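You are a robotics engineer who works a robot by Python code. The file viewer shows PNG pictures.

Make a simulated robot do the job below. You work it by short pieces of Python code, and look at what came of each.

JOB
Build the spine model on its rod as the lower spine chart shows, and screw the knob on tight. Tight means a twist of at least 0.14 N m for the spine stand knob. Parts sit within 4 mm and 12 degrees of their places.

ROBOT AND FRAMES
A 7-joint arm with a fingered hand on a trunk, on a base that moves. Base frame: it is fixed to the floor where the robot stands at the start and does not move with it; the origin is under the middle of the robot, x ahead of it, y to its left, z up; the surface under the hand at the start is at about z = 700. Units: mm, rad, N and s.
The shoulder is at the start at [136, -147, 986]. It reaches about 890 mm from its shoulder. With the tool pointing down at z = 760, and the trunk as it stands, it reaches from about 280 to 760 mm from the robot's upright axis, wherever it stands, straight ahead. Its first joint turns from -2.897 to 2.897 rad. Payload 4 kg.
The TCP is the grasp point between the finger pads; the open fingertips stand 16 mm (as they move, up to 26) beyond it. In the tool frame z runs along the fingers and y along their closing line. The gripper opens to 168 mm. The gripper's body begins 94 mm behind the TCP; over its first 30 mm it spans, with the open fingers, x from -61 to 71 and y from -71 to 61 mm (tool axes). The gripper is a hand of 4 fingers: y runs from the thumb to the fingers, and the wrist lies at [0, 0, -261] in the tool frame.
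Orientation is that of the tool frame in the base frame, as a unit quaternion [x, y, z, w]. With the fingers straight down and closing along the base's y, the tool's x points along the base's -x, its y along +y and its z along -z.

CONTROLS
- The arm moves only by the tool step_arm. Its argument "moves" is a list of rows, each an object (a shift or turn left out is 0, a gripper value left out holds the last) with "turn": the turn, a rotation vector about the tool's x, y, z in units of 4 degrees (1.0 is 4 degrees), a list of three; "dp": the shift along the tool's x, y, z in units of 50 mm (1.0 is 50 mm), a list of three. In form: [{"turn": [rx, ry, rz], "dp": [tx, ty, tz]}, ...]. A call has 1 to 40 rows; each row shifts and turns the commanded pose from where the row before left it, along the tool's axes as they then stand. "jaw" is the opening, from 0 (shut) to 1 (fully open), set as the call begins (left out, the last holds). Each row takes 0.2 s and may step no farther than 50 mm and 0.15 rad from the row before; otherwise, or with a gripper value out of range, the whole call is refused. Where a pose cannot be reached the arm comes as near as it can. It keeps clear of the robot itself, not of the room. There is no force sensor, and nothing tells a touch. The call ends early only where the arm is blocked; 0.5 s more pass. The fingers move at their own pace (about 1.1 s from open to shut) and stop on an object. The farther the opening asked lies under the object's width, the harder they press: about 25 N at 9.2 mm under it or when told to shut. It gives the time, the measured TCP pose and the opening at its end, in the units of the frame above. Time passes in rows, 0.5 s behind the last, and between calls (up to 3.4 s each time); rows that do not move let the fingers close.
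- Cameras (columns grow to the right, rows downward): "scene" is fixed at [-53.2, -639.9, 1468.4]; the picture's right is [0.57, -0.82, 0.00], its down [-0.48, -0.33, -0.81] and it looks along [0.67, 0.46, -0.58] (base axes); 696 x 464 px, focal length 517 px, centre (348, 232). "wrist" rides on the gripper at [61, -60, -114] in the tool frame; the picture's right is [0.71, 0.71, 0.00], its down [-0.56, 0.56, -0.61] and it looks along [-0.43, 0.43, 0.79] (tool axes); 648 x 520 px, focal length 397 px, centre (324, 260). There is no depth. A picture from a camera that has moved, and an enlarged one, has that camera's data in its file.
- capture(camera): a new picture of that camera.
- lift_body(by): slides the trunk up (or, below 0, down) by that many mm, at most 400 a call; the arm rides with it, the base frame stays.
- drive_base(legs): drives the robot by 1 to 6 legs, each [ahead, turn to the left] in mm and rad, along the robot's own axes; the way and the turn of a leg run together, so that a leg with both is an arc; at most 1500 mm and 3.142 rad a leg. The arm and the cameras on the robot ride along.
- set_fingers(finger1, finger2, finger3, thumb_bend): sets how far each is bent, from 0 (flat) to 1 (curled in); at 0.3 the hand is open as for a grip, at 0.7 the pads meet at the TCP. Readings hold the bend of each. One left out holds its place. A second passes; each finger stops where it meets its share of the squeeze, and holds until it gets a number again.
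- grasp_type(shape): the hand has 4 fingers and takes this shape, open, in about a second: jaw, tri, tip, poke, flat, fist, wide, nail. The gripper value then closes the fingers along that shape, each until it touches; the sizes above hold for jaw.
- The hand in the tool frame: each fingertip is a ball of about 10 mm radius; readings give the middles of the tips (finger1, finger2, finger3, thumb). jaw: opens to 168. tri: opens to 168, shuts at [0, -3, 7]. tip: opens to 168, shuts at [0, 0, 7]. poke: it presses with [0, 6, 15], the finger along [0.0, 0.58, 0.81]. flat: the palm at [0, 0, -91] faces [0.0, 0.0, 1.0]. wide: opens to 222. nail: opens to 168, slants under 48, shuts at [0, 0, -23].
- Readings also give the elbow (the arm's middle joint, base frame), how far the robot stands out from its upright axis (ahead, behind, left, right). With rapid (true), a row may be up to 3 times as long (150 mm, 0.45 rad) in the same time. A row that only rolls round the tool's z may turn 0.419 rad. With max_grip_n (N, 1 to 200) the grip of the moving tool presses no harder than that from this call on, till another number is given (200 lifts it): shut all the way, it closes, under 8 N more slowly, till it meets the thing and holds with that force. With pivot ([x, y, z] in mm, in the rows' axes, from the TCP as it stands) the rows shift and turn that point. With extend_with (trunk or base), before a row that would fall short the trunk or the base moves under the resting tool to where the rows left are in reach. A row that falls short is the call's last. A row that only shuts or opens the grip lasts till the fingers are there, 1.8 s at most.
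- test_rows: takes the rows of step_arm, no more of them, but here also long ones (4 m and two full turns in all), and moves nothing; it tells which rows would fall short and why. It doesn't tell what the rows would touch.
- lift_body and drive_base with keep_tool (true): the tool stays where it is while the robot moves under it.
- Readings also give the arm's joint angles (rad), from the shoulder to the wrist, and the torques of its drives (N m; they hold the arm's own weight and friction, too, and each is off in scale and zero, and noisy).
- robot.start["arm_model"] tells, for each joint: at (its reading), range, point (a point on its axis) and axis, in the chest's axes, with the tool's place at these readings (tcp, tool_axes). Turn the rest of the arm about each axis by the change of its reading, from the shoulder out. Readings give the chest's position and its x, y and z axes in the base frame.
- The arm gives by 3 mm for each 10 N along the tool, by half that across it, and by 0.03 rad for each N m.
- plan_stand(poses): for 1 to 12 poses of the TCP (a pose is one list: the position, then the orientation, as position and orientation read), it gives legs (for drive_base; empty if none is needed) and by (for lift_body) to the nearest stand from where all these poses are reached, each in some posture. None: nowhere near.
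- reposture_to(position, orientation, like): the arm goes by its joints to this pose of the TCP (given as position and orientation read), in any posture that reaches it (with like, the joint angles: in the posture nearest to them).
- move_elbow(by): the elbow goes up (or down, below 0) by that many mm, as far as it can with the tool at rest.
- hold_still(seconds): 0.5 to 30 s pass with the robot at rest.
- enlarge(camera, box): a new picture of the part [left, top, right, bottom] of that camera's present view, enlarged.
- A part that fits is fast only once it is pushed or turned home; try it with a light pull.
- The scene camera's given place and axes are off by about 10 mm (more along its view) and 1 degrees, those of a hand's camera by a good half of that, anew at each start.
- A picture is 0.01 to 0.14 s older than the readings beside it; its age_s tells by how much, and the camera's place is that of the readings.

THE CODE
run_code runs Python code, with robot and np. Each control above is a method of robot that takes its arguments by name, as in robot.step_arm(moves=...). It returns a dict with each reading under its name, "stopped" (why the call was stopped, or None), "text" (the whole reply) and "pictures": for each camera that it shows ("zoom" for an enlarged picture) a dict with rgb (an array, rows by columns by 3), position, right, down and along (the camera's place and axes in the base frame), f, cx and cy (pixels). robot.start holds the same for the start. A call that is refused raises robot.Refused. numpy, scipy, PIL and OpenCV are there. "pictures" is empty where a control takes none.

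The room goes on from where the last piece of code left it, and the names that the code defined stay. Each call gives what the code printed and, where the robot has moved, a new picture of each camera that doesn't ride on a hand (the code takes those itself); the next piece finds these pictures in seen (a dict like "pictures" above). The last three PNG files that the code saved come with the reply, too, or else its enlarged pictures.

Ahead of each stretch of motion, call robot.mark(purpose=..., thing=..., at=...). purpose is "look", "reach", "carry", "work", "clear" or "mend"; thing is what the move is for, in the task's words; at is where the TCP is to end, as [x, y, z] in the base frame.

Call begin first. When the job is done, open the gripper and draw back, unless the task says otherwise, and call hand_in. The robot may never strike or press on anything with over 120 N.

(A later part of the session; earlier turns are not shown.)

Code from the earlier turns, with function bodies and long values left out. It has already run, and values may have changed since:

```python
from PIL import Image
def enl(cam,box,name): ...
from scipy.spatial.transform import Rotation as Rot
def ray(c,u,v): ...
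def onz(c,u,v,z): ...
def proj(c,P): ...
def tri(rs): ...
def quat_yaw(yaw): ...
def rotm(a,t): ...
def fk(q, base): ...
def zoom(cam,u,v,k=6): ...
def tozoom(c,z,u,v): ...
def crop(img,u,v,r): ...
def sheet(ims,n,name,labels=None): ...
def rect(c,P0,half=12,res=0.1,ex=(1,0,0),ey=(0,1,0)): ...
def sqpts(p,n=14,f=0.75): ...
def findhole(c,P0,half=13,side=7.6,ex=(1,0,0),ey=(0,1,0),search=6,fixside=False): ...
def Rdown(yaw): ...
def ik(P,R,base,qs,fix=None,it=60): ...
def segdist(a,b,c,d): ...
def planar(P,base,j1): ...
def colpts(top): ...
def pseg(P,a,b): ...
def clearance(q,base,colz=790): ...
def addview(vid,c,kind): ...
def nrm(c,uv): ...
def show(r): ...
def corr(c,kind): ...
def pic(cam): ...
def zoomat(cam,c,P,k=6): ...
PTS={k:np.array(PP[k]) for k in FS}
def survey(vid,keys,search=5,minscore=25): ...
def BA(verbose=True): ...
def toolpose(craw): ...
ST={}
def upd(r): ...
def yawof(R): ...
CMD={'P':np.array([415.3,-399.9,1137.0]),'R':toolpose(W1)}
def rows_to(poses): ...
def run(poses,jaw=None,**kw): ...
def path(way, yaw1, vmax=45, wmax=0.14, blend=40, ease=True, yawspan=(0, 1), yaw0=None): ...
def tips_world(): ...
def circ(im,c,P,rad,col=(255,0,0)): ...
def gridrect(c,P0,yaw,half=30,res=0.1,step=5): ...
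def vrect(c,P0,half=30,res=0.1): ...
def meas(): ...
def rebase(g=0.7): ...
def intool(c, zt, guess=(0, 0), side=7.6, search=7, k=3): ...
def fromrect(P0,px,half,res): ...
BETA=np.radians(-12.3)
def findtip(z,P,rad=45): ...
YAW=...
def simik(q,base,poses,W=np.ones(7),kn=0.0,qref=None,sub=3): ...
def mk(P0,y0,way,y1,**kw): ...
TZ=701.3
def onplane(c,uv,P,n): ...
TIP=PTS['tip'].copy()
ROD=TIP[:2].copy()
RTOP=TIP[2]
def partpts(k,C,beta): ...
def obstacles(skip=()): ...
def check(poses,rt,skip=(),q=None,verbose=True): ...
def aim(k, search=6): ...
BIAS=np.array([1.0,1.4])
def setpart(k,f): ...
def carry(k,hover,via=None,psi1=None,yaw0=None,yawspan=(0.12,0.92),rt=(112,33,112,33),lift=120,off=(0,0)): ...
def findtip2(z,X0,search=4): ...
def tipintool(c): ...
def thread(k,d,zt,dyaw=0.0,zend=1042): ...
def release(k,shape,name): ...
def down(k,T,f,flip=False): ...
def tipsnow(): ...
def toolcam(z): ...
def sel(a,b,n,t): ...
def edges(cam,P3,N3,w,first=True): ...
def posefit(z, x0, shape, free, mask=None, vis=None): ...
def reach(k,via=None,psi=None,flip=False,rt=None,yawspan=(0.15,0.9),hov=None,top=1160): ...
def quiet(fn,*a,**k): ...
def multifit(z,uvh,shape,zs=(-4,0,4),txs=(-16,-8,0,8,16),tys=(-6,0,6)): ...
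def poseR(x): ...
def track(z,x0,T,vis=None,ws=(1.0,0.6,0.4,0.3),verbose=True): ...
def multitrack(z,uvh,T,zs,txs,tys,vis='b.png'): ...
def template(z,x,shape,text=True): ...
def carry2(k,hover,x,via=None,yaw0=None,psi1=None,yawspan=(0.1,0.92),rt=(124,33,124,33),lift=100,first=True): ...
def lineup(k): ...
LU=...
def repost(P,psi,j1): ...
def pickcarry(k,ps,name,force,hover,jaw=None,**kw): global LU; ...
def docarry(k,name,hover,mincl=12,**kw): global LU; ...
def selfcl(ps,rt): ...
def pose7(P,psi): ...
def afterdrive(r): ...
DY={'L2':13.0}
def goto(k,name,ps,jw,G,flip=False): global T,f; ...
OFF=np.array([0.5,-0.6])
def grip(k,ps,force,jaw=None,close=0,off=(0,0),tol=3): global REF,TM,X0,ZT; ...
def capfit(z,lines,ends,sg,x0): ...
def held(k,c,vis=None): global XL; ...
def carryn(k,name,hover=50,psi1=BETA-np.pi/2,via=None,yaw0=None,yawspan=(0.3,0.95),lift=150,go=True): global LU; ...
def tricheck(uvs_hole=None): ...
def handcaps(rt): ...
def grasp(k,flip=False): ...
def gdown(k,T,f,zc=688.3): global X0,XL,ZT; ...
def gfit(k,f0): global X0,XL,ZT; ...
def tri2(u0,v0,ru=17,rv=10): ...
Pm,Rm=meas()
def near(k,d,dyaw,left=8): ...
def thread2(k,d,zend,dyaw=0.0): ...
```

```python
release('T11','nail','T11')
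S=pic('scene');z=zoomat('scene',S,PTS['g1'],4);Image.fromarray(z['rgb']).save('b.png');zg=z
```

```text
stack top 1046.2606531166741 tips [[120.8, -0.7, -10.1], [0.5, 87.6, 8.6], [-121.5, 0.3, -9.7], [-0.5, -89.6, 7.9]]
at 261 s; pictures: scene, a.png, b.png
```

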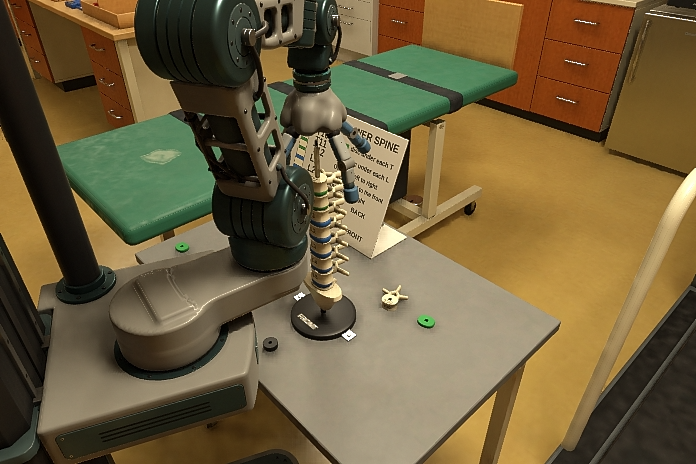

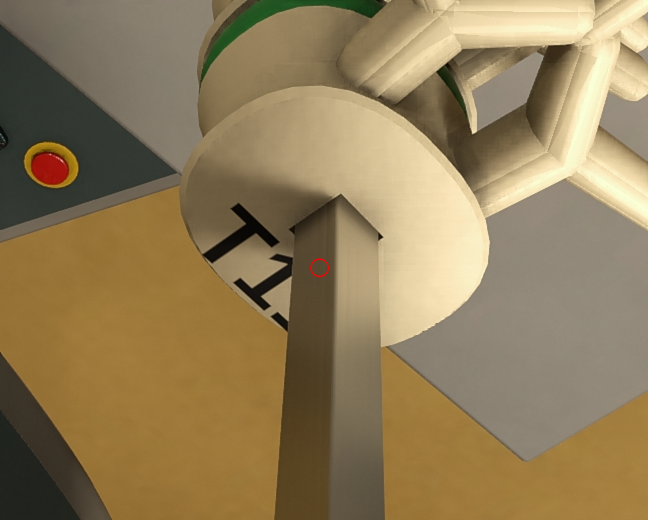

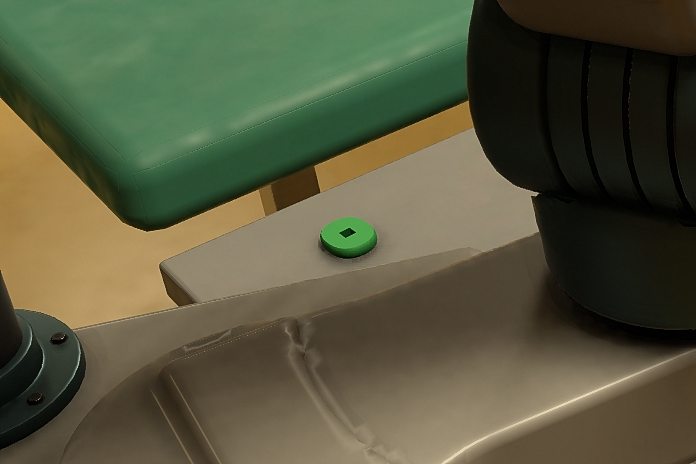

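```python
for nm,uv in dict(corner=(160,262),edge=(470,129),front=(196,302),g1=(346,232)).items(): print(nm,onz(zg,*uv,TZ if nm!='g1' else 709.8))
for zb in (600,650,700,750,800): print('bed corner/edge if at z',zb,onz(zg,135,185,zb),onz(zg,465,50,zb),' underside',onz(zg,148,230,zb),onz(zg,465,100,zb))
for dy in (-90,0):
    DY['g1']=dy;G,p=grasp('g1');psi=p if dy==0 else p
    for via in ([[540,20,1155],[545,270,920]],):
        ps,res,ok,jw,G=reach('g1',psi=psi,rt=[126,-31,126,-31],hov=748,via=via);print(dy,np.degrees(psi),np.degrees(yawof(CMD['R'])),selfcl(ps,[126,-31,126,-31]))
```

```text
corner [467.15 371.25 701.3 ]
edge [681.91 324.5  701.3 ]
front [454.48 319.03 701.3 ]
g1 [547.59 290.16 709.8 ]
bed corner/edge if at z 600 [585.38 600.43 600.  ] [858.65 542.98 600.  ]  underside [555.73 544.25 600.  ] [806.07 486.16 600.  ]
bed corner/edge if at z 650 [548.23 529.12 650.  ] [805.99 474.93 650.  ]  underside [520.27 476.13 650.  ] [756.39 421.34 650.  ]
bed corner/edge if at z 700 [511.08 457.81 700.  ] [753.32 406.88 700.  ]  underside [484.8  408.01 700.  ] [706.71 356.51 700.  ]
bed corner/edge if at z 750 [473.93 386.5  750.  ] [700.66 338.83 750.  ]  underside [449.33 339.89 750.  ] [657.03 291.69 750.  ]
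bed corner/edge if at z 800 [436.78 315.18 800.  ] [647.99 270.78 800.  ]  underside [413.87 271.76 800.  ] [607.35 226.87 800.  ]
39 rows; end q [ 2.86 -1.54 -0.66  2.57  1.47  1.43  3.  ] j4 1.85 2.57 j7 2.05 3.0 {'hand-rod': (14, 0), 'hand-column': (34, 0), 'reach-short': (-777, 38)}
['would fall short: row 13, 14, 15, 16, 17, 18, 19, 20, 21, 22, 23, 24, 25, 26, 27, 28, 29, 30, 31, 32, 33, 34, 35, 36, 37, 38, 39 (row 13: joint 7 at its end (1 is at the shoulder); short by 7.0 mm and 0.052 rad; another posture of the arm reaches the last pose; with extend_with the robot looks for a place from which the rows are in reach)', 'fingertips at the last pose, as now bent (base frame): [[565.0, 408.0, 703.0], [634.0, 276.0, 684.0], [531.0, 169.0, 703.0], [459.0, 301.0, 685.0]]']
-90 -98.2 169.8079025801742 10
28 rows; end q [-2.22  1.32  1.69  0.13  1.47  1.93  2.99] j4 0.13 2.26 j7 2.05 3.0 {'hand-rod': (14, 0), 'hand-column': (34, 0), 'reach-short': (-171, 27)}
["would fall short: row 11, 12, 13, 14, 15, 16, 17, 18, 19, 20, 21, 22, 23, 24, 25, 26, 27, 28 (row 11: the arm would meet the robot's body; short by 22.0 mm and 0.122 rad; another posture of the arm reaches the last pose; with extend_with the robot looks for a place from which the rows are in reach)", 'fingertips at the last pose, as now bent (base frame): [[428.0, 305.0, 703.0], [560.0, 374.0, 684.0], [668.0, 271.0, 703.0], [535.0, 199.0, 685.0]]']
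0 -8.2 169.8079025801742 10
at 261 s; pictures: scene
```

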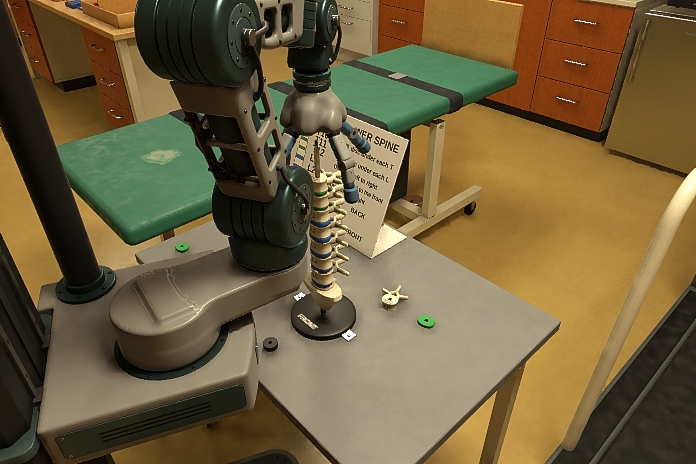

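```python
S=pic('scene');Sc=corr(S,'scene') if 'corr' in globals() else S
zb=zoomat('scene',S,onz(Sc,455,150,400),3);Image.fromarray(zb['rgb']).save('a.png')
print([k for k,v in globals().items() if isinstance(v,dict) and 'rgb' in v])
for dy,off in ((-90,2*np.pi),):
    DY['g1']=dy;G,p=grasp('g1');psi=p+off
    for via in ([[540,20,1155],[545,270,920]],[[570,20,1155],[560,270,950]]):
        ps,res,ok,jw,G=reach('g1',psi=psi,rt=[126,-31,126,-31],hov=748,via=via,yawspan=(0.1,0.7));print(dy,np.degrees(psi),np.degrees(yawof(CMD['R'])),selfcl(ps,[126,-31,126,-31]))
```

```text
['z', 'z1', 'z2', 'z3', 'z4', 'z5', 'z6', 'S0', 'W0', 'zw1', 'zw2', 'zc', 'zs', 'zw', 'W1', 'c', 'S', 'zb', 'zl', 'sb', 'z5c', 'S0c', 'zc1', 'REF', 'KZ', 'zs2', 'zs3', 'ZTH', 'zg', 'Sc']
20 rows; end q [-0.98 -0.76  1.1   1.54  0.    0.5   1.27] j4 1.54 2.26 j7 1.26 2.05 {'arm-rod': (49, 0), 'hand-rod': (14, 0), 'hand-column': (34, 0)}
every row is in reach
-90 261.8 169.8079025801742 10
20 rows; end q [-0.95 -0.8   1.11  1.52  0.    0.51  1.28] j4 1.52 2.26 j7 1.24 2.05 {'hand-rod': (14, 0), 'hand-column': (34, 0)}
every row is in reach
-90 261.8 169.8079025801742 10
at 261 s; pictures: scene, a.png
```

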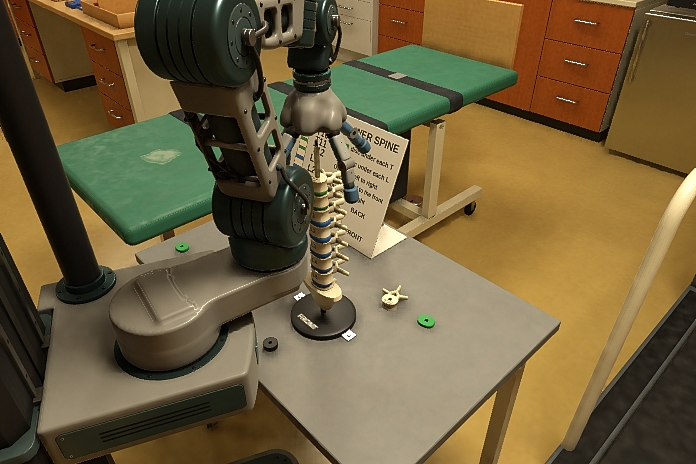

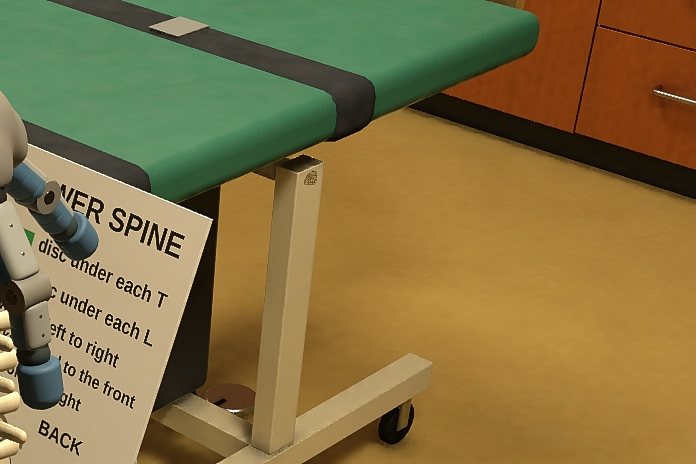

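```python
Wp=onz(zb,394,444,0);print('wheel',Wp)
vv=np.array([-np.sin(BETA),np.cos(BETA),0])
def onplane(c,u,v,P0,n):
    o,d=ray(c,u,v);return o+d*((P0-o)@n)/(d@n)
for nm,(cam,uv) in dict(posttop=(zb,(298,168)),bededge=(zb,(250,135)),bedunder=(zb,(250,175)),bedcorner=(zg,(135,185)),bednear=(zg,(330,110))).items():
    X=onplane(cam,*uv,Wp,vv);print(nm,X,'left of g1 by',(X-PTS['g1'])@vv)
# self clearance along the planned rows
qs=simik(ST['q'],ST['base'],ps);print([selfcl([p],[126,-31,126,-31]) for p in ps[:1]]);print(qs.round(2)[::2])
```

```text
wheel [2157.89  130.9     0.  ]
posttop [1810.48  206.64  617.33] left of g1 by 188.84943343972296
bededge [1701.44  230.42  696.28] left of g1 by 188.84943343972296
bedunder [1708.21  228.94  637.64] left of g1 by 188.849433439723
bedcorner [526.12 486.68 679.76] left of g1 by 188.84943343972301
bednear [665.71 456.24 676.73] left of g1 by 188.84943343972307
[10]
[[-0.27 -0.64 -0.49  2.26  0.    1.38  2.05]
 [-0.33 -0.66 -0.46  1.96 -0.    1.64  2.  ]
 [-0.48 -0.73 -0.35  1.85 -0.    1.65  1.95]
 [-0.6  -0.79 -0.22  1.8   0.    1.56  1.84]
 [-0.67 -0.85 -0.07  1.82  0.    1.39  1.69]
 [-0.74 -0.87  0.11  1.8   0.    1.24  1.5 ]
 [-0.82 -0.87  0.32  1.7   0.    1.12  1.29]
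 [-0.88 -0.85  0.54  1.65  0.    0.95  1.26]
 [-0.9  -0.85  0.76  1.65  0.    0.74  1.28]
 [-0.93 -0.83  0.95  1.59  0.    0.6   1.29]]
at 261 s; pictures: none, as the robot has not moved
```

```python
robot.mark(purpose='reach',thing='green disc',at=[float(v) for v in G])
r=run(ps,jaw=41/168);print(r['fingertips'])
T,okk,f=aim('g1');print(f['side'],f['rms'],f['yawt'])
Image.fromarray(f['zoom']['rgb']).save('b.png')
```

```text
t 265.5 pos [547.5 288.9 745.3] err [-0.09  0.19 -2.7 ] rot(mrad) [-2.82  0.2   3.02] w 41.1 q [-0.96 -0.78  0.94  1.62  0.    0.58  1.28] chest 1101.2
[[124.1, 0.7, -13.4], [-0.3, 29.3, -23.2], [-124.5, -0.2, -12.3], [0.5, -30.0, -23.7]]
hole in tool [ 3.92  3.88 35.56] side 7.65 yaw 0.2 rms 0.01 sc 105
aim g1 [550.45 291.25 694.58] vs plan [547.59 288.71 693.  ] ok True
7.649223493441158 0.010421284242104204 0.17299994529378893
at 266 s; pictures: scene, a.png, b.png
```

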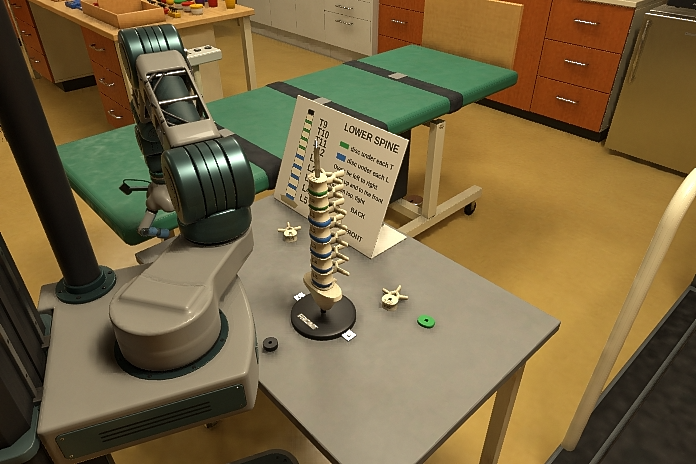

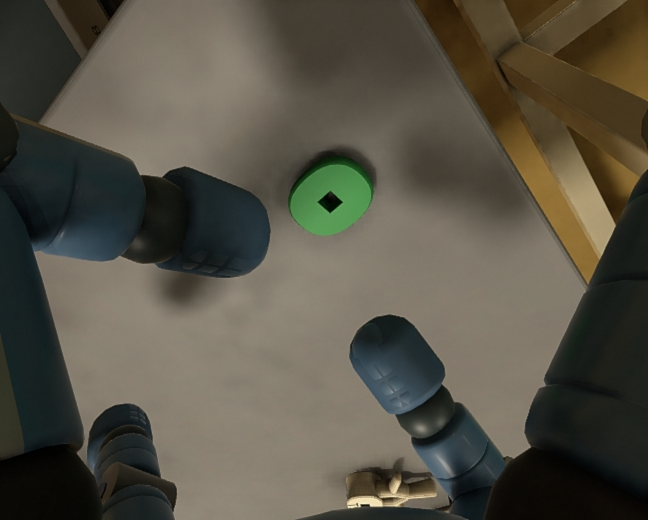

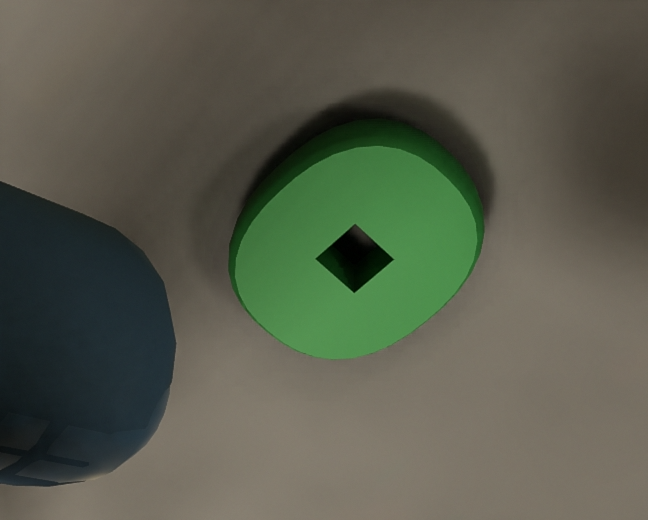

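```python
c,f0=gdown('g1',T,f,zc=690.0);gfit('g1',f0)
```

```text
5 rows; end q [-0.99 -0.74  1.12  1.52  0.    0.5   1.27] j4 1.52 1.58 j7 1.27 1.27 {}
t 267.0 pos [551.1 290.9 690.7] err [ 0.65 -0.35  0.7 ] rot(mrad) [-12.8   -0.5   -1.43] w 41.1 q [-1.   -0.73  1.11  1.52  0.01  0.52  1.26] chest 1101.2
[[124.1, 0.7, -13.4], [-0.3, 29.3, -23.2], [-125.2, 0.1, -14.2], [0.5, -30.0, -23.7]] [0.22, 0.95, -14.02, -3.1, 0.19, -0.07, -0.03]
hole in tool [  1.34  -0.73 -19.6 ] side 7.54 yaw 0.2 rms 0.02 sc 68
fit [  0.16   0.38 -17.75] tilt/yaw deg [  0.     0.   -88.92] shape [14.28 17.1   2.38] n 118 / 220 rms 0.054
at 267 s; pictures: scene, a.png, c.png
```

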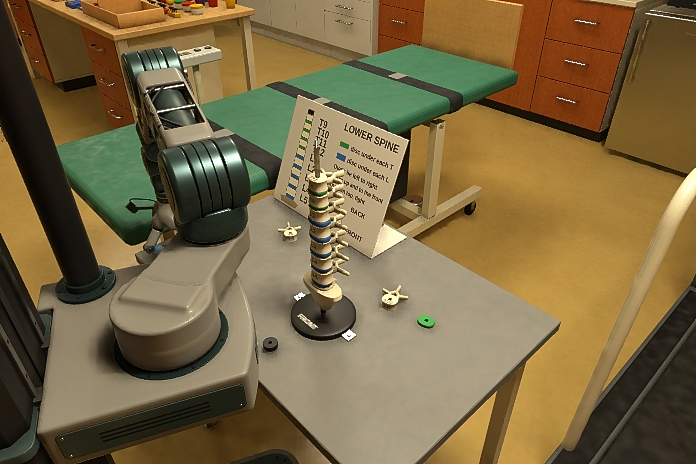

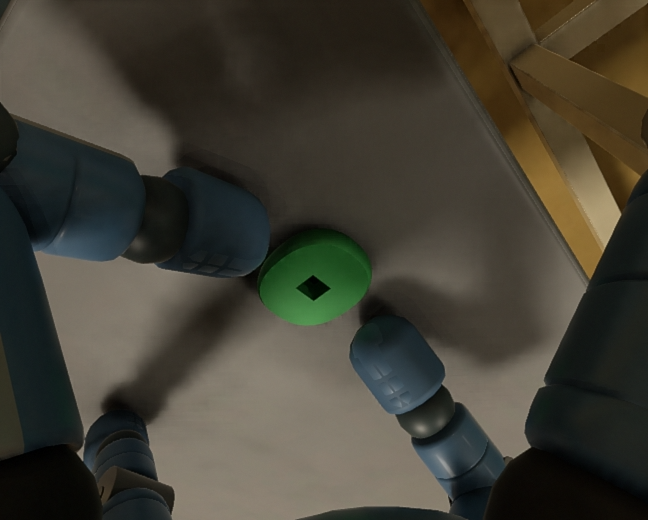

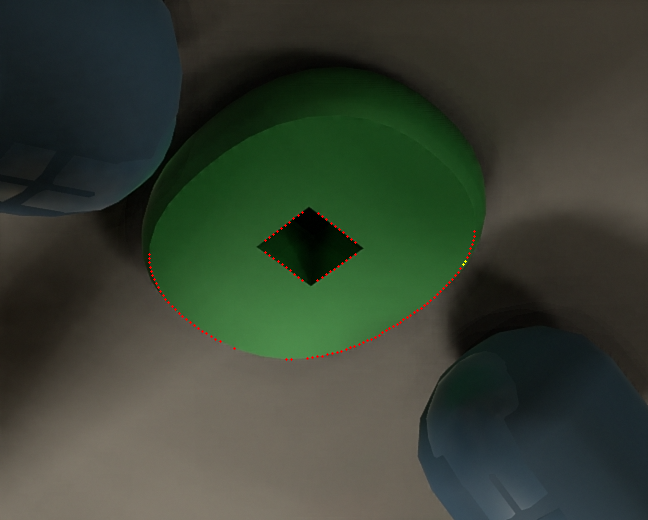

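```python
r=run([(CMD['P'],CMD['R'])],jaw=0,max_grip_n=5);print(r['fingertips'])
c=pic('wrist');x,ff=held('g1',c,vis='c.png')
if abs(x[3:5]).max()<np.radians(4) and np.hypot(*(x[:2]-BIAS))<3.5:
    robot.mark(purpose='carry',thing='green disc',at=[float(TIP[0]),float(TIP[1]),1045.])
    P=CMD['P'].copy();R=CMD['R'].copy()
    r=run([(P+[0,0,8*i],R) for i in range(1,6)]);print(r['fingertips'])
    c=pic('wrist');x,ff=held('g1',c,vis='c.png')
Image.fromarray(c['rgb']).save('a.png')
```

```text
t 268.6 pos [551.6 289.8 692.6] err [ 1.15 -1.45  2.6 ] rot(mrad) [-22.58   1.62  -1.43] w 21.3 q [-1.   -0.73  1.11  1.51  0.01  0.53  1.26] chest 1101.4
[[114.9, 0.1, -4.9], [0.1, 20.5, -24.8], [-123.7, 0.4, -13.3], [0.2, -18.9, -23.5]]
fit [  0.44   0.45 -17.82] tilt/yaw deg [  0.29   1.35 -89.99] shape [14.28 17.1   2.38] n 88 / 220 rms 0.037
t 270.0 pos [551.5 291.2 728.4] err [ 1.05 -0.05 -1.6 ] rot(mrad) [-1.31  1.51  0.08] w 21.3 q [-0.97 -0.76  1.    1.59  0.    0.56  1.27] chest 1101.4
[[102.3, -0.4, 3.2], [0.1, 20.5, -24.8], [-105.9, -0.4, 1.7], [0.2, -18.9, -23.5]]
fit [  0.91   0.04 -18.45] tilt/yaw deg [  0.21   1.1  -90.21] shape [14.28 17.1   2.38] n 80 / 220 rms 0.037
at 270 s; pictures: scene, c.png, a.png
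```

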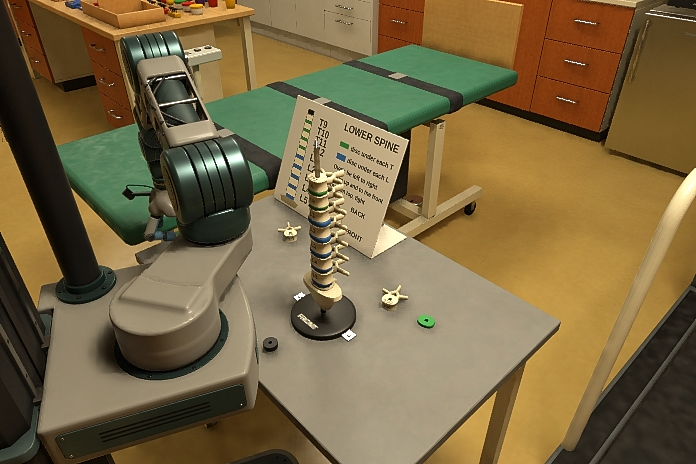

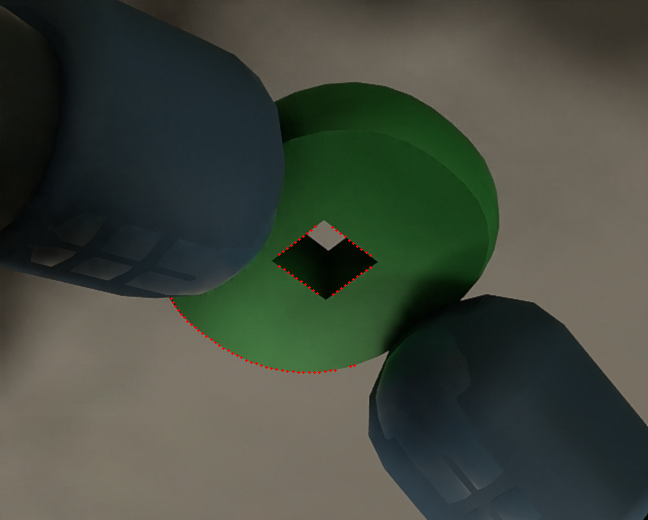

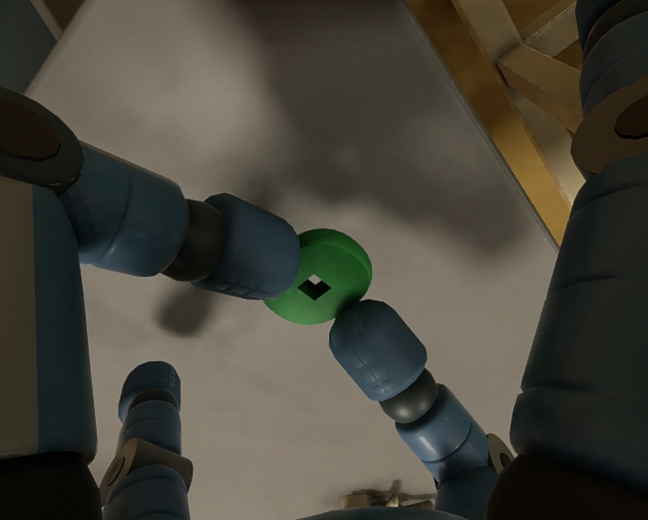

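```python
ps=carryn('g1','green disc',psi1=BETA-np.pi/2,via=[[565,25,RTOP+53]])
```

```text
18 rows; end q [-0.15 -0.81 -0.41  1.88 -0.    1.67  0.57] j4 1.61 1.88 j7 0.57 1.28 {'hand-rod': (40, 14)}
every row is in reach
t 274.0 pos [ 559.6 -152.2 1160.3] err [ 0.05 -1.31  0.04] rot(mrad) [ 0.   0.  -0.7] w 20.7 q [-0.17 -0.79 -0.42  1.89  0.02  1.67  0.54] chest 1101.4
[[102.3, -0.4, 3.2], [0.1, 20.5, -24.8], [-101.9, 0.3, 1.6], [0.2, -18.9, -23.5]]
fit [  0.5    0.67 -17.71] tilt/yaw deg [ -0.26   0.23 -90.31] shape [14.28 17.1   2.38] n 68 / 220 rms 0.043
tip score 24.4
tip-bottom [-0.36  1.82] tip-top [-0.31  1.87] tilt deg [0.31 0.31] dyaw -0.17
scene across -2.39 wrist across -1.65 tri tip-top [-0.64  2.46]
at 274 s; pictures: scene, c.png, a.png, b.png
```

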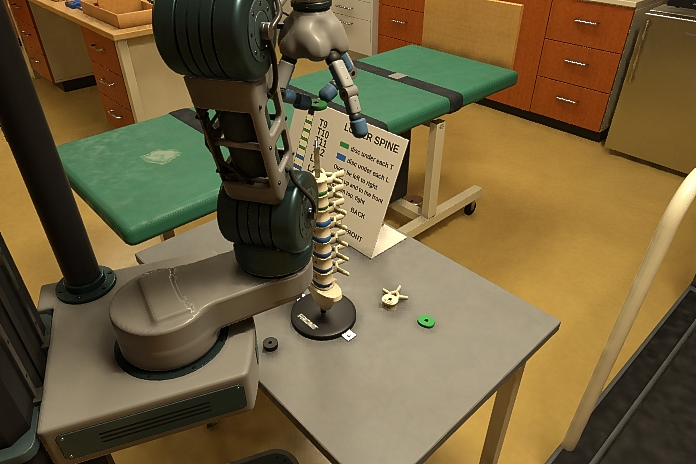

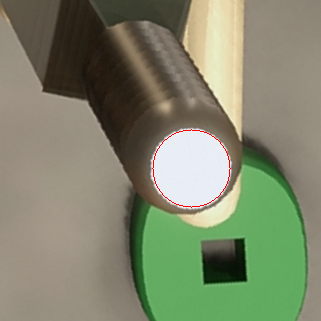

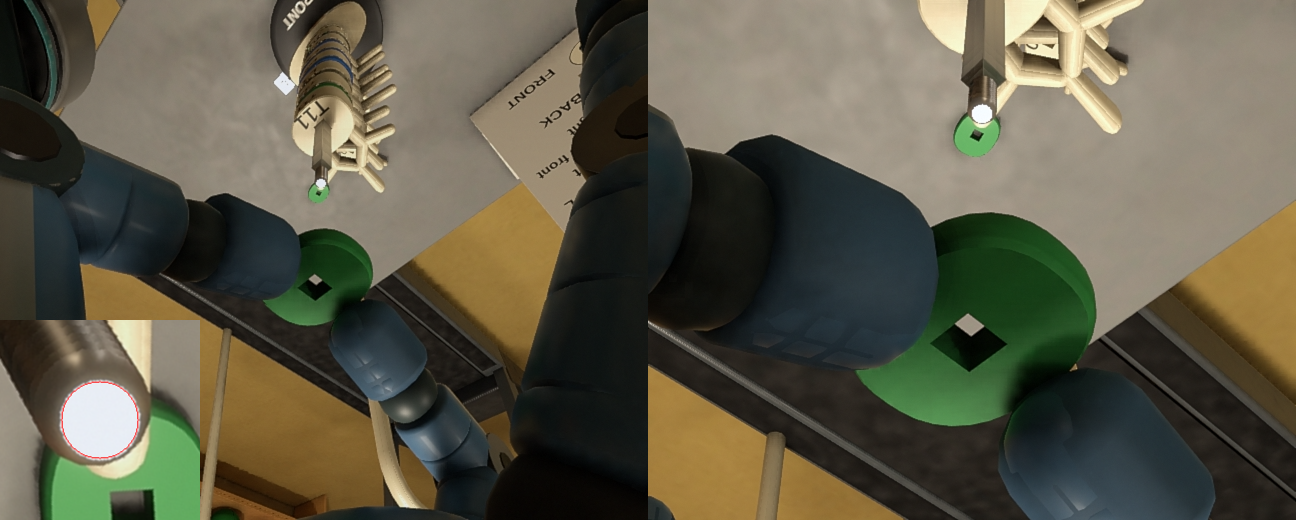

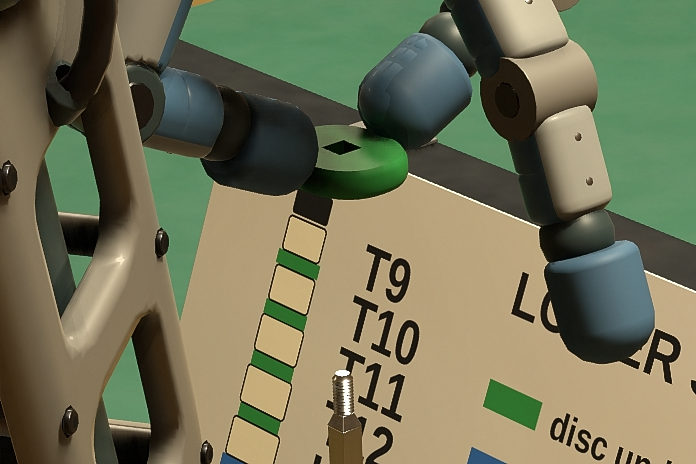

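```python
r=thread('g1',np.array([-0.6,1.65]),LU['x'][2],dyaw=LU['dy'],zend=1062)
```

```text
t 276.4 pos [ 559.3 -149.3 1061.7] err [ 0.35 -0.06 -0.75] rot(mrad) [0.   0.   2.26] w 20.9 q [-0.15 -0.81 -0.44  2.24  0.    1.34  0.57] chest 1101.4
torques [-0.09, 0.45, -3.29, -6.29, -0.07, -0.12, 0.02] tips [[102.3, -0.4, 3.2], [0.1, 20.5, -24.8], [-101.9, 0.3, 1.6], [0.2, -18.9, -23.5]]
at 276 s; pictures: scene, a.png, b.png
```

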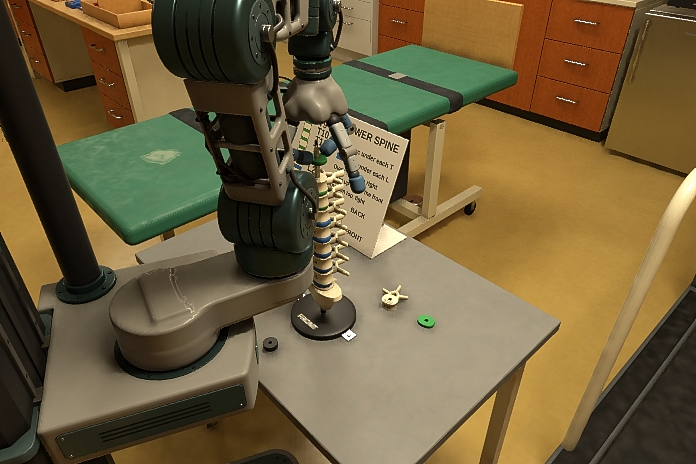

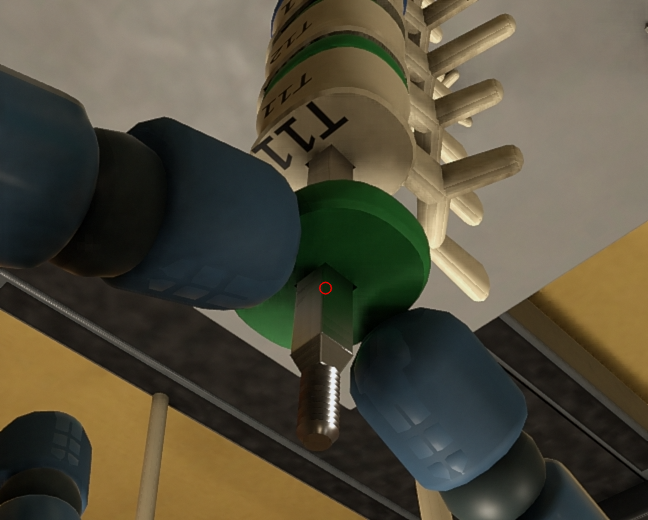

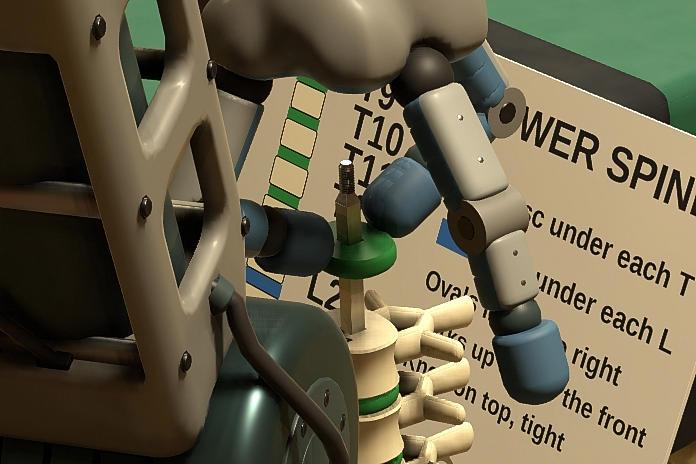

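```python
release('g1','tip','green disc')
for via in ([[660,-300,1152],[685,-300,900]],[[670,-270,1152],[690,-275,900]],[[650,-330,1152],[680,-300,880]]):
    print(via);ps,res,ok,jw,G=reach('T10',via=via,yawspan=(0.1,0.7))
```

```text
stack top 1054.7713880038225 tips [[123.1, 0.7, -11.0], [0.4, 87.1, 8.1], [-122.7, 0.5, -12.0], [0.5, -92.0, 6.9]]
[[660, -300, 1152], [685, -300, 900]]
21 rows; end q [ 0.28 -0.98  0.88  1.95  0.    0.32 -1.61] j4 1.59 2.16 j7 -1.73 0.58 {'arm-rod': (49, 20), 'arm-column': (27, 20), 'hand-rod': (16, 1), 'hand-stand': (33, 20), 'hand-column': (21, 0), 'hand-g3': (22, 20)}
every row is in reach
[[670, -270, 1152], [690, -275, 900]]
21 rows; end q [ 0.28 -0.97  0.87  1.95  0.    0.32 -1.61] j4 1.59 2.16 j7 -1.68 0.58 {'arm-rod': (49, 20), 'arm-column': (27, 20), 'hand-rod': (15, 1), 'hand-stand': (33, 20), 'hand-column': (21, 0), 'hand-g3': (22, 20)}
every row is in reach
[[650, -330, 1152], [680, -300, 880]]
21 rows; end q [ 0.29 -0.99  0.88  1.94  0.    0.32 -1.61] j4 1.59 2.16 j7 -1.74 0.58 {'arm-rod': (49, 20), 'arm-column': (27, 20), 'hand-rod': (17, 1), 'hand-stand': (33, 20), 'hand-column': (21, 0), 'hand-g3': (22, 20)}
every row is in reach
at 277 s; pictures: scene, a.png
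```

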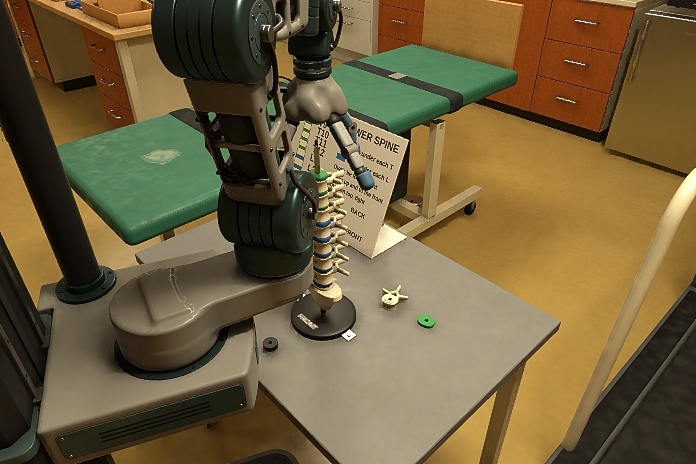

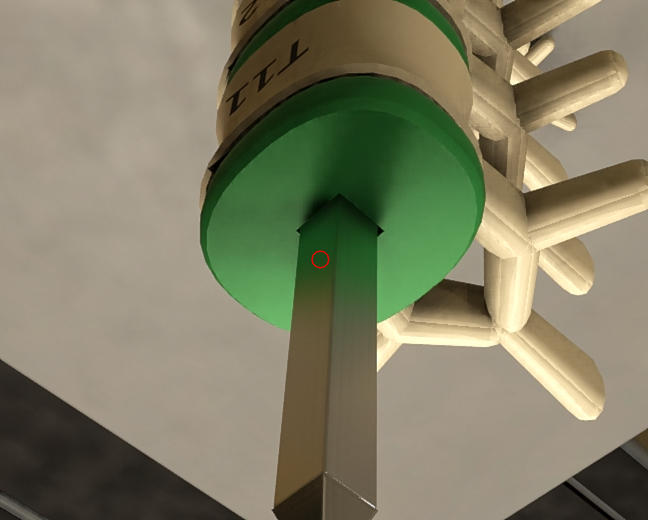

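```python
ps,res,ok,jw,G=reach('T10',via=[[660,-300,1152],[685,-300,900]],yawspan=(0.1,0.7),hov=775)
pd=goto('T10','T10',ps,jw,G);print(PTS['T10'],YAW['T10'])
S=pic('scene');Image.fromarray(zoomat('scene',S,np.r_[ROD+[40,-40],960],2.5)['rgb']).save('b.png')
```

```text
21 rows; end q [ 0.28 -0.98  0.88  1.95  0.    0.32 -1.61] j4 1.59 2.16 j7 -1.73 0.58 {'arm-rod': (49, 20), 'arm-column': (27, 20), 'hand-rod': (16, 1), 'hand-stand': (33, 20), 'hand-column': (21, 0), 'hand-g3': (22, 20)}
every row is in reach
t 281.9 pos [ 664.9 -250.9  774.3] err [-0.01 -1.02 -0.7 ] rot(mrad) [ 2.13 -1.87 -5.07] w 50.8 q [ 0.31 -1.01  0.7   2.   -0.    0.44 -1.61] chest 1100.9
hole in tool [-0.43  0.64 51.61] side 7.69 yaw -0.4 rms 0.01 sc 77
aim T10 [ 666.42 -250.46  720.94] vs plan [ 664.91 -249.88  720.5 ] ok True
4 rows; end q [ 0.29 -0.99  0.88  1.94  0.    0.33 -1.61] j4 1.94 1.98 j7 -1.61 -1.61 {'arm-column': (28, 3), 'hand-stand': (34, 3), 'hand-column': (35, 0), 'hand-g3': (22, 3)}
every row is in reach
[ 666.19 -251.7   722.67] 7.480948733507697
at 282 s; pictures: scene, a.png, b.png
```

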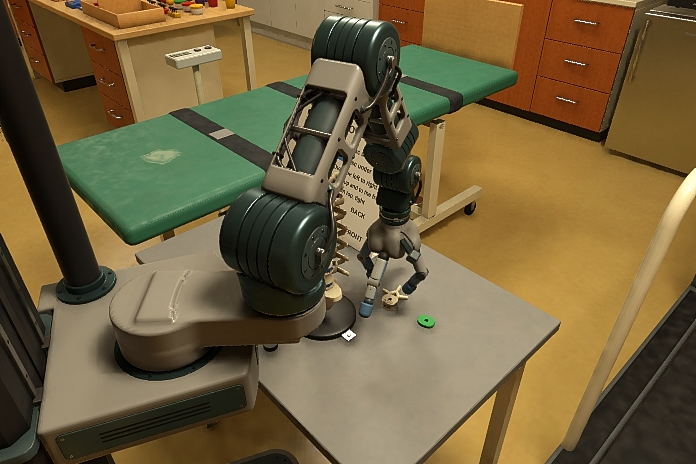

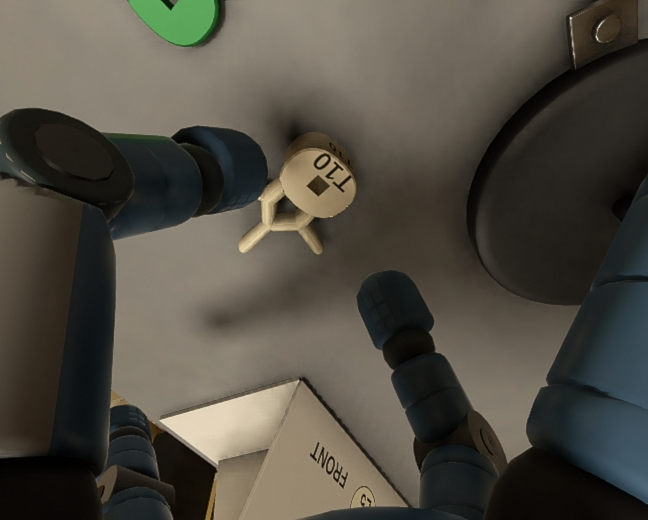

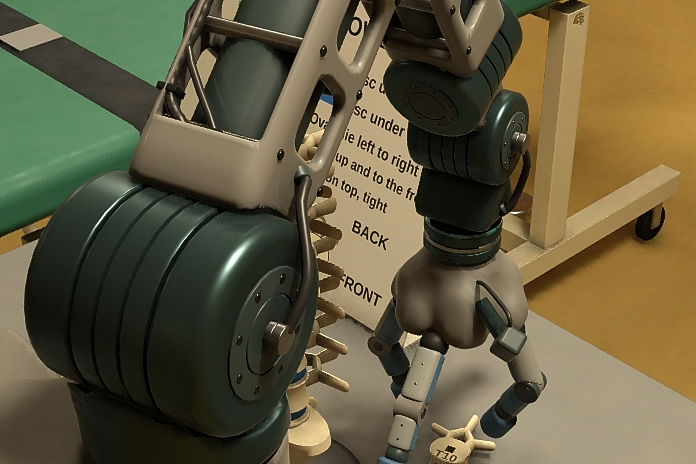

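```python
okc=pickcarry('T10',pd,'T10',15,78,off=OFF,via=[[680,-275,950],[668,-262,RTOP+81]],lift=60,yawspan=(0.5,0.95));print(okc)
```

```text
t 283.2 pos [ 665.4 -250.6  720.8] err [-1.02 -0.14 -0.14] rot(mrad) [ 3.99  0.26 -4.48] w 50.8 q [ 0.29 -0.98  0.88  1.94 -0.    0.33 -1.62] chest 1100.8
 tq [0.27, 0.12, -13.55, -2.7, 0.1, -0.08, -0.01] [[124.1, 0.0, -13.8], [0.4, 35.4, 6.4], [-123.9, -0.3, -12.7], [0.4, -34.2, 7.2]]
hole in tool [ 1.49  0.23 -2.53] side 7.67 yaw -0.3 rms 0.02 sc 39
fit [ 1.48  0.25 -2.53] tilt/yaw deg [ 0.    0.   -0.57] shape [14.19 16.59  2.38] n 197 / 220 rms 0.044
track [ 1.67  0.06 -2.88] tilt/yaw deg [ 0.18  0.26 -0.59] n 202 / 214 [108, 39, 55] rms 0.03
t 284.8 pos [ 665.3 -250.6  720.4] err [-1.12 -0.14 -0.54] rot(mrad) [ 3.99  0.26 -4.48] w 30.9 q [ 0.29 -0.98  0.88  1.94 -0.    0.32 -1.61] chest 1100.8
 tips [[114.9, -0.2, -6.3], [-0.9, 24.3, 7.1], [-114.3, -0.6, -5.0], [0.3, -25.2, 6.7]] tq [-0.12, 0.38, -13.8, -2.94, 0.06, -0.01, 0.0]
hole in tool [ 0.07 -0.12 -2.53] side 7.72 yaw -1.1 rms 0.03 sc 37
track [ 0.95 -0.91 -4.11] tilt/yaw deg [ 0.3   1.42 -1.65] n 202 / 214 [108, 40, 54] rms 0.024
grip ok True [[114.3, -1.0, -6.6], [-0.7, 23.7, 6.5], [-113.5, -0.7, -4.6], [-0.5, -25.7, 5.3]]
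15 rows; end q [-0.01 -1.03 -0.32  1.7  -0.    1.75 -0.93] j4 1.43 2.0 j7 -1.67 -0.93 {'arm-column': (29, 0), 'hand-stand': (35, 0), 'hand-column': (36, 1), 'hand-g3': (27, 0)}
every row is in reach
t 288.5 pos [ 558.1 -151.7 1187.8] err [-0.1  -1.01 -0.46] rot(mrad) [ 0.    0.   -3.77] w 31.1 q [ 0.   -1.03 -0.32  1.71  0.01  1.75 -0.94] chest 1101.3
[[96.7, -0.3, 4.7], [-0.9, 24.3, 7.1], [-97.1, 0.1, 4.8], [0.3, -25.2, 6.7]]
hole in tool [-0.41 -0.12 -2.53] side 7.65 yaw -0.9 rms 0.03 sc 132
track [ 0.42 -0.88 -4.02] tilt/yaw deg [ 0.36  1.59 -1.42] n 200 / 214 [108, 40, 52] rms 0.025
tip score 16.7
tip-bottom [1.39 2.63] tip-top [0.9  2.71] tilt deg [-1.31  0.22] dyaw -1.19
scene across -1.7 wrist across -1.55 tri tip-top [0.82 2.72]
True
at 288 s; pictures: scene, c.png, a.png, b.png
```

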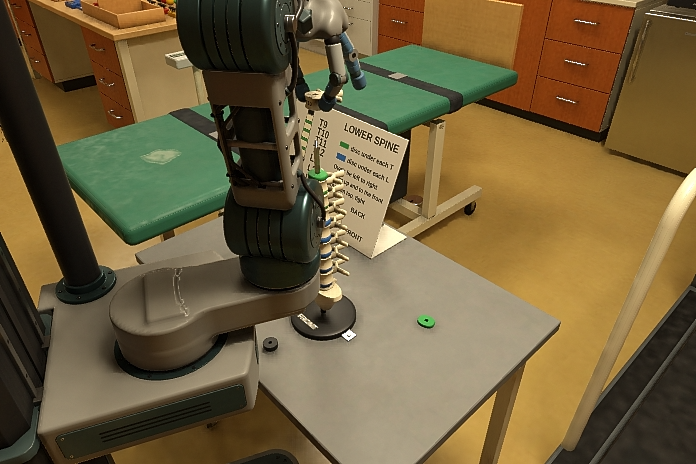

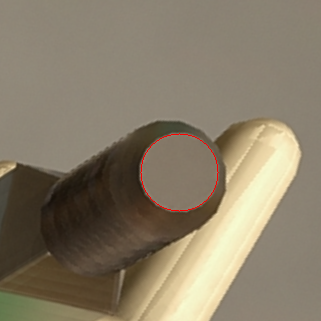

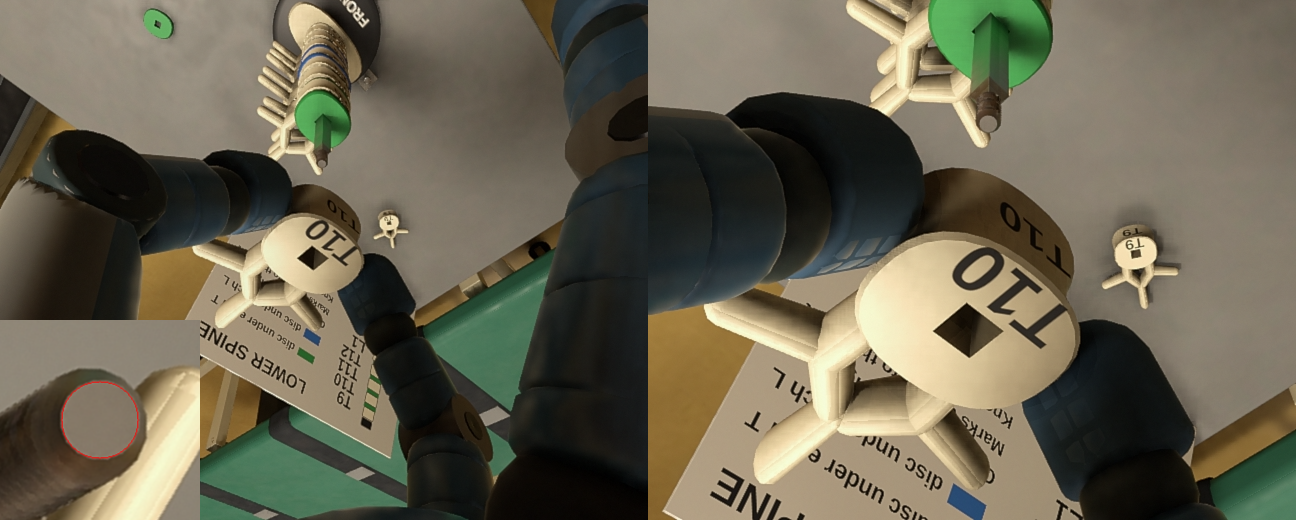

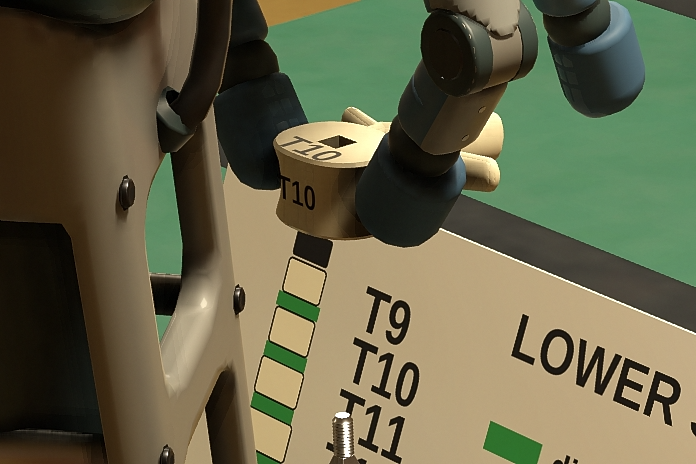

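```python
r=thread('T10',np.array([0.9,2.15]),LU['x'][2],dyaw=LU['dy'],zend=1074)
```

```text
t 291.1 pos [ 559.8 -148.1 1075.4] err [0.7  0.44 0.14] rot(mrad) [4.21 1.52 0.82] w 30.8 q [ 0.04 -1.08 -0.34  2.12 -0.01  1.36 -0.89] chest 1101.3
torques [-0.3, 0.33, -4.51, -6.98, 0.15, -0.47, -0.04] tips [[97.1, -0.2, 6.4], [-0.9, 24.3, 7.1], [-97.1, 0.1, 4.8], [-0.2, -25.1, 7.0]]
at 291 s; pictures: scene, a.png, b.png
```

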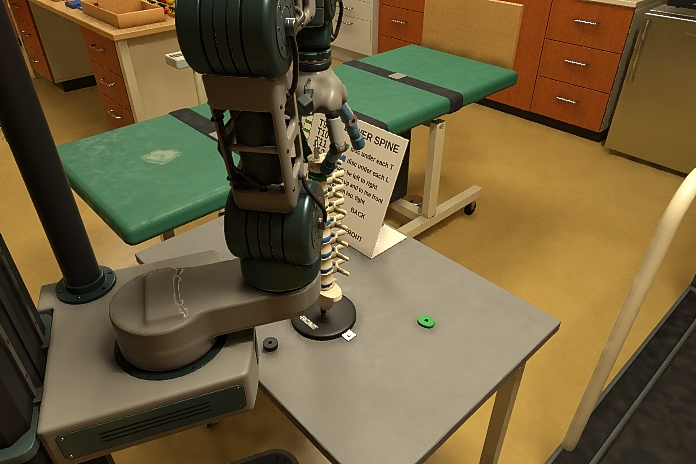

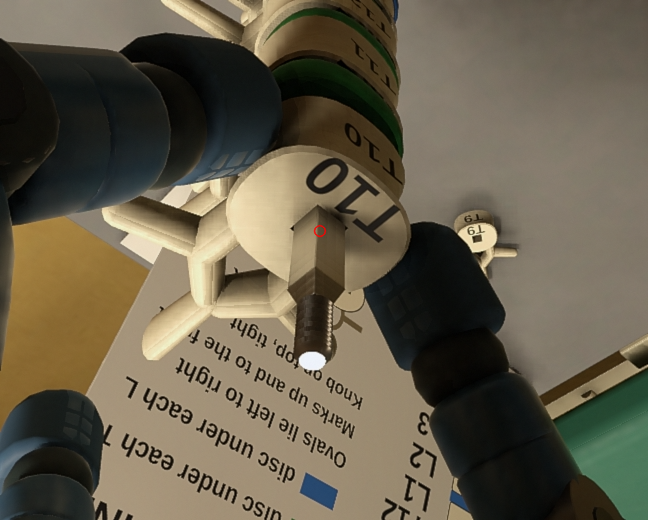

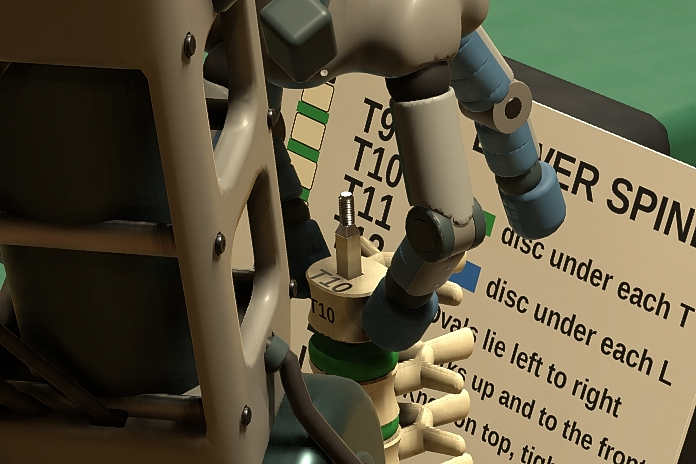

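```python
release('T10','nail','T10')
DY['g3']=-90
for via in ([[620,-330,1152],[664,-345,900]],[[650,-330,1152],[670,-345,900]]):
    ps,res,ok,jw,G=reach('g3',rt=[126,-31,126,-31],hov=748,via=via,yawspan=(0.1,0.7))
```

```text
stack top 1076.1367144239557 tips [[120.9, -0.1, -10.8], [-0.5, 89.9, 8.6], [-122.8, 0.1, -10.9], [0.4, -90.4, 7.8]]
17 rows; end q [ 0.18 -0.58  0.96  1.93  0.    0.25 -0.27] j4 1.69 2.06 j7 -0.93 -0.26 {'hand-rod': (15, 0), 'hand-stand': (36, 16), 'hand-column': (24, 8)}
every row is in reach
17 rows; end q [ 0.19 -0.59  0.96  1.93  0.    0.25 -0.27] j4 1.6 2.05 j7 -0.94 -0.26 {'hand-rod': (15, 0), 'hand-stand': (36, 16), 'hand-column': (32, 7)}
every row is in reach
at 292 s; pictures: scene, a.png
```

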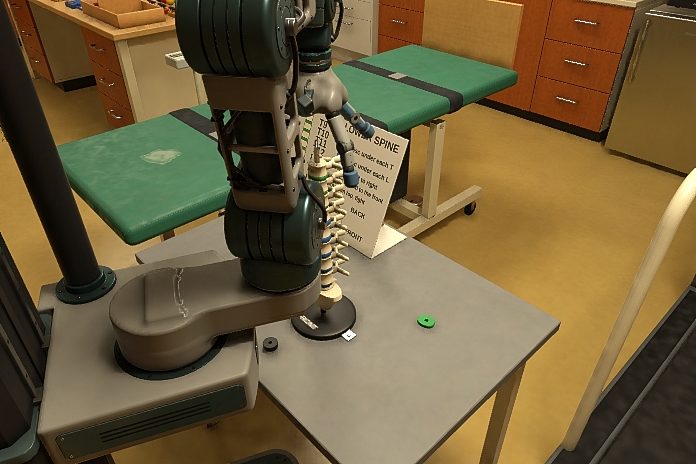

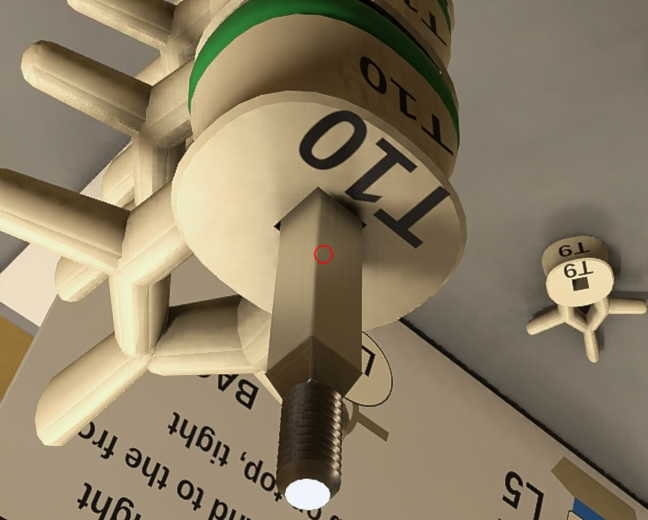

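```python
robot.mark(purpose='reach',thing='green disc',at=[float(v) for v in G])
r=run(ps,jaw=41/168);print(r['fingertips'])
T,okk,f=aim('g3');print(f['side'],f['rms'],f['yawt'])
Image.fromarray(f['zoom']['rgb']).save('b.png')
```

```text
t 295.8 pos [ 664.  -340.6  748. ] err [-0.52 -1.1   0.  ] rot(mrad) [ 2.83  0.08 -4.15] w 40.5 q [ 0.2  -0.6   0.78  2.   -0.01  0.36 -0.27] chest 1101.1
[[124.3, 0.1, -13.2], [0.0, 29.8, -22.8], [-124.1, 0.9, -11.4], [-0.4, -30.3, -22.6]]
hole in tool [ 1.62  1.22 37.86] side 7.70 yaw -0.3 rms 0.01 sc 45
aim g3 [ 664.31 -338.89  693.2 ] vs plan [ 664.52 -339.5   693.  ] ok True
7.704473625190054 0.01308017238689672 -0.3468803685814237
at 296 s; pictures: scene, a.png, b.png
```

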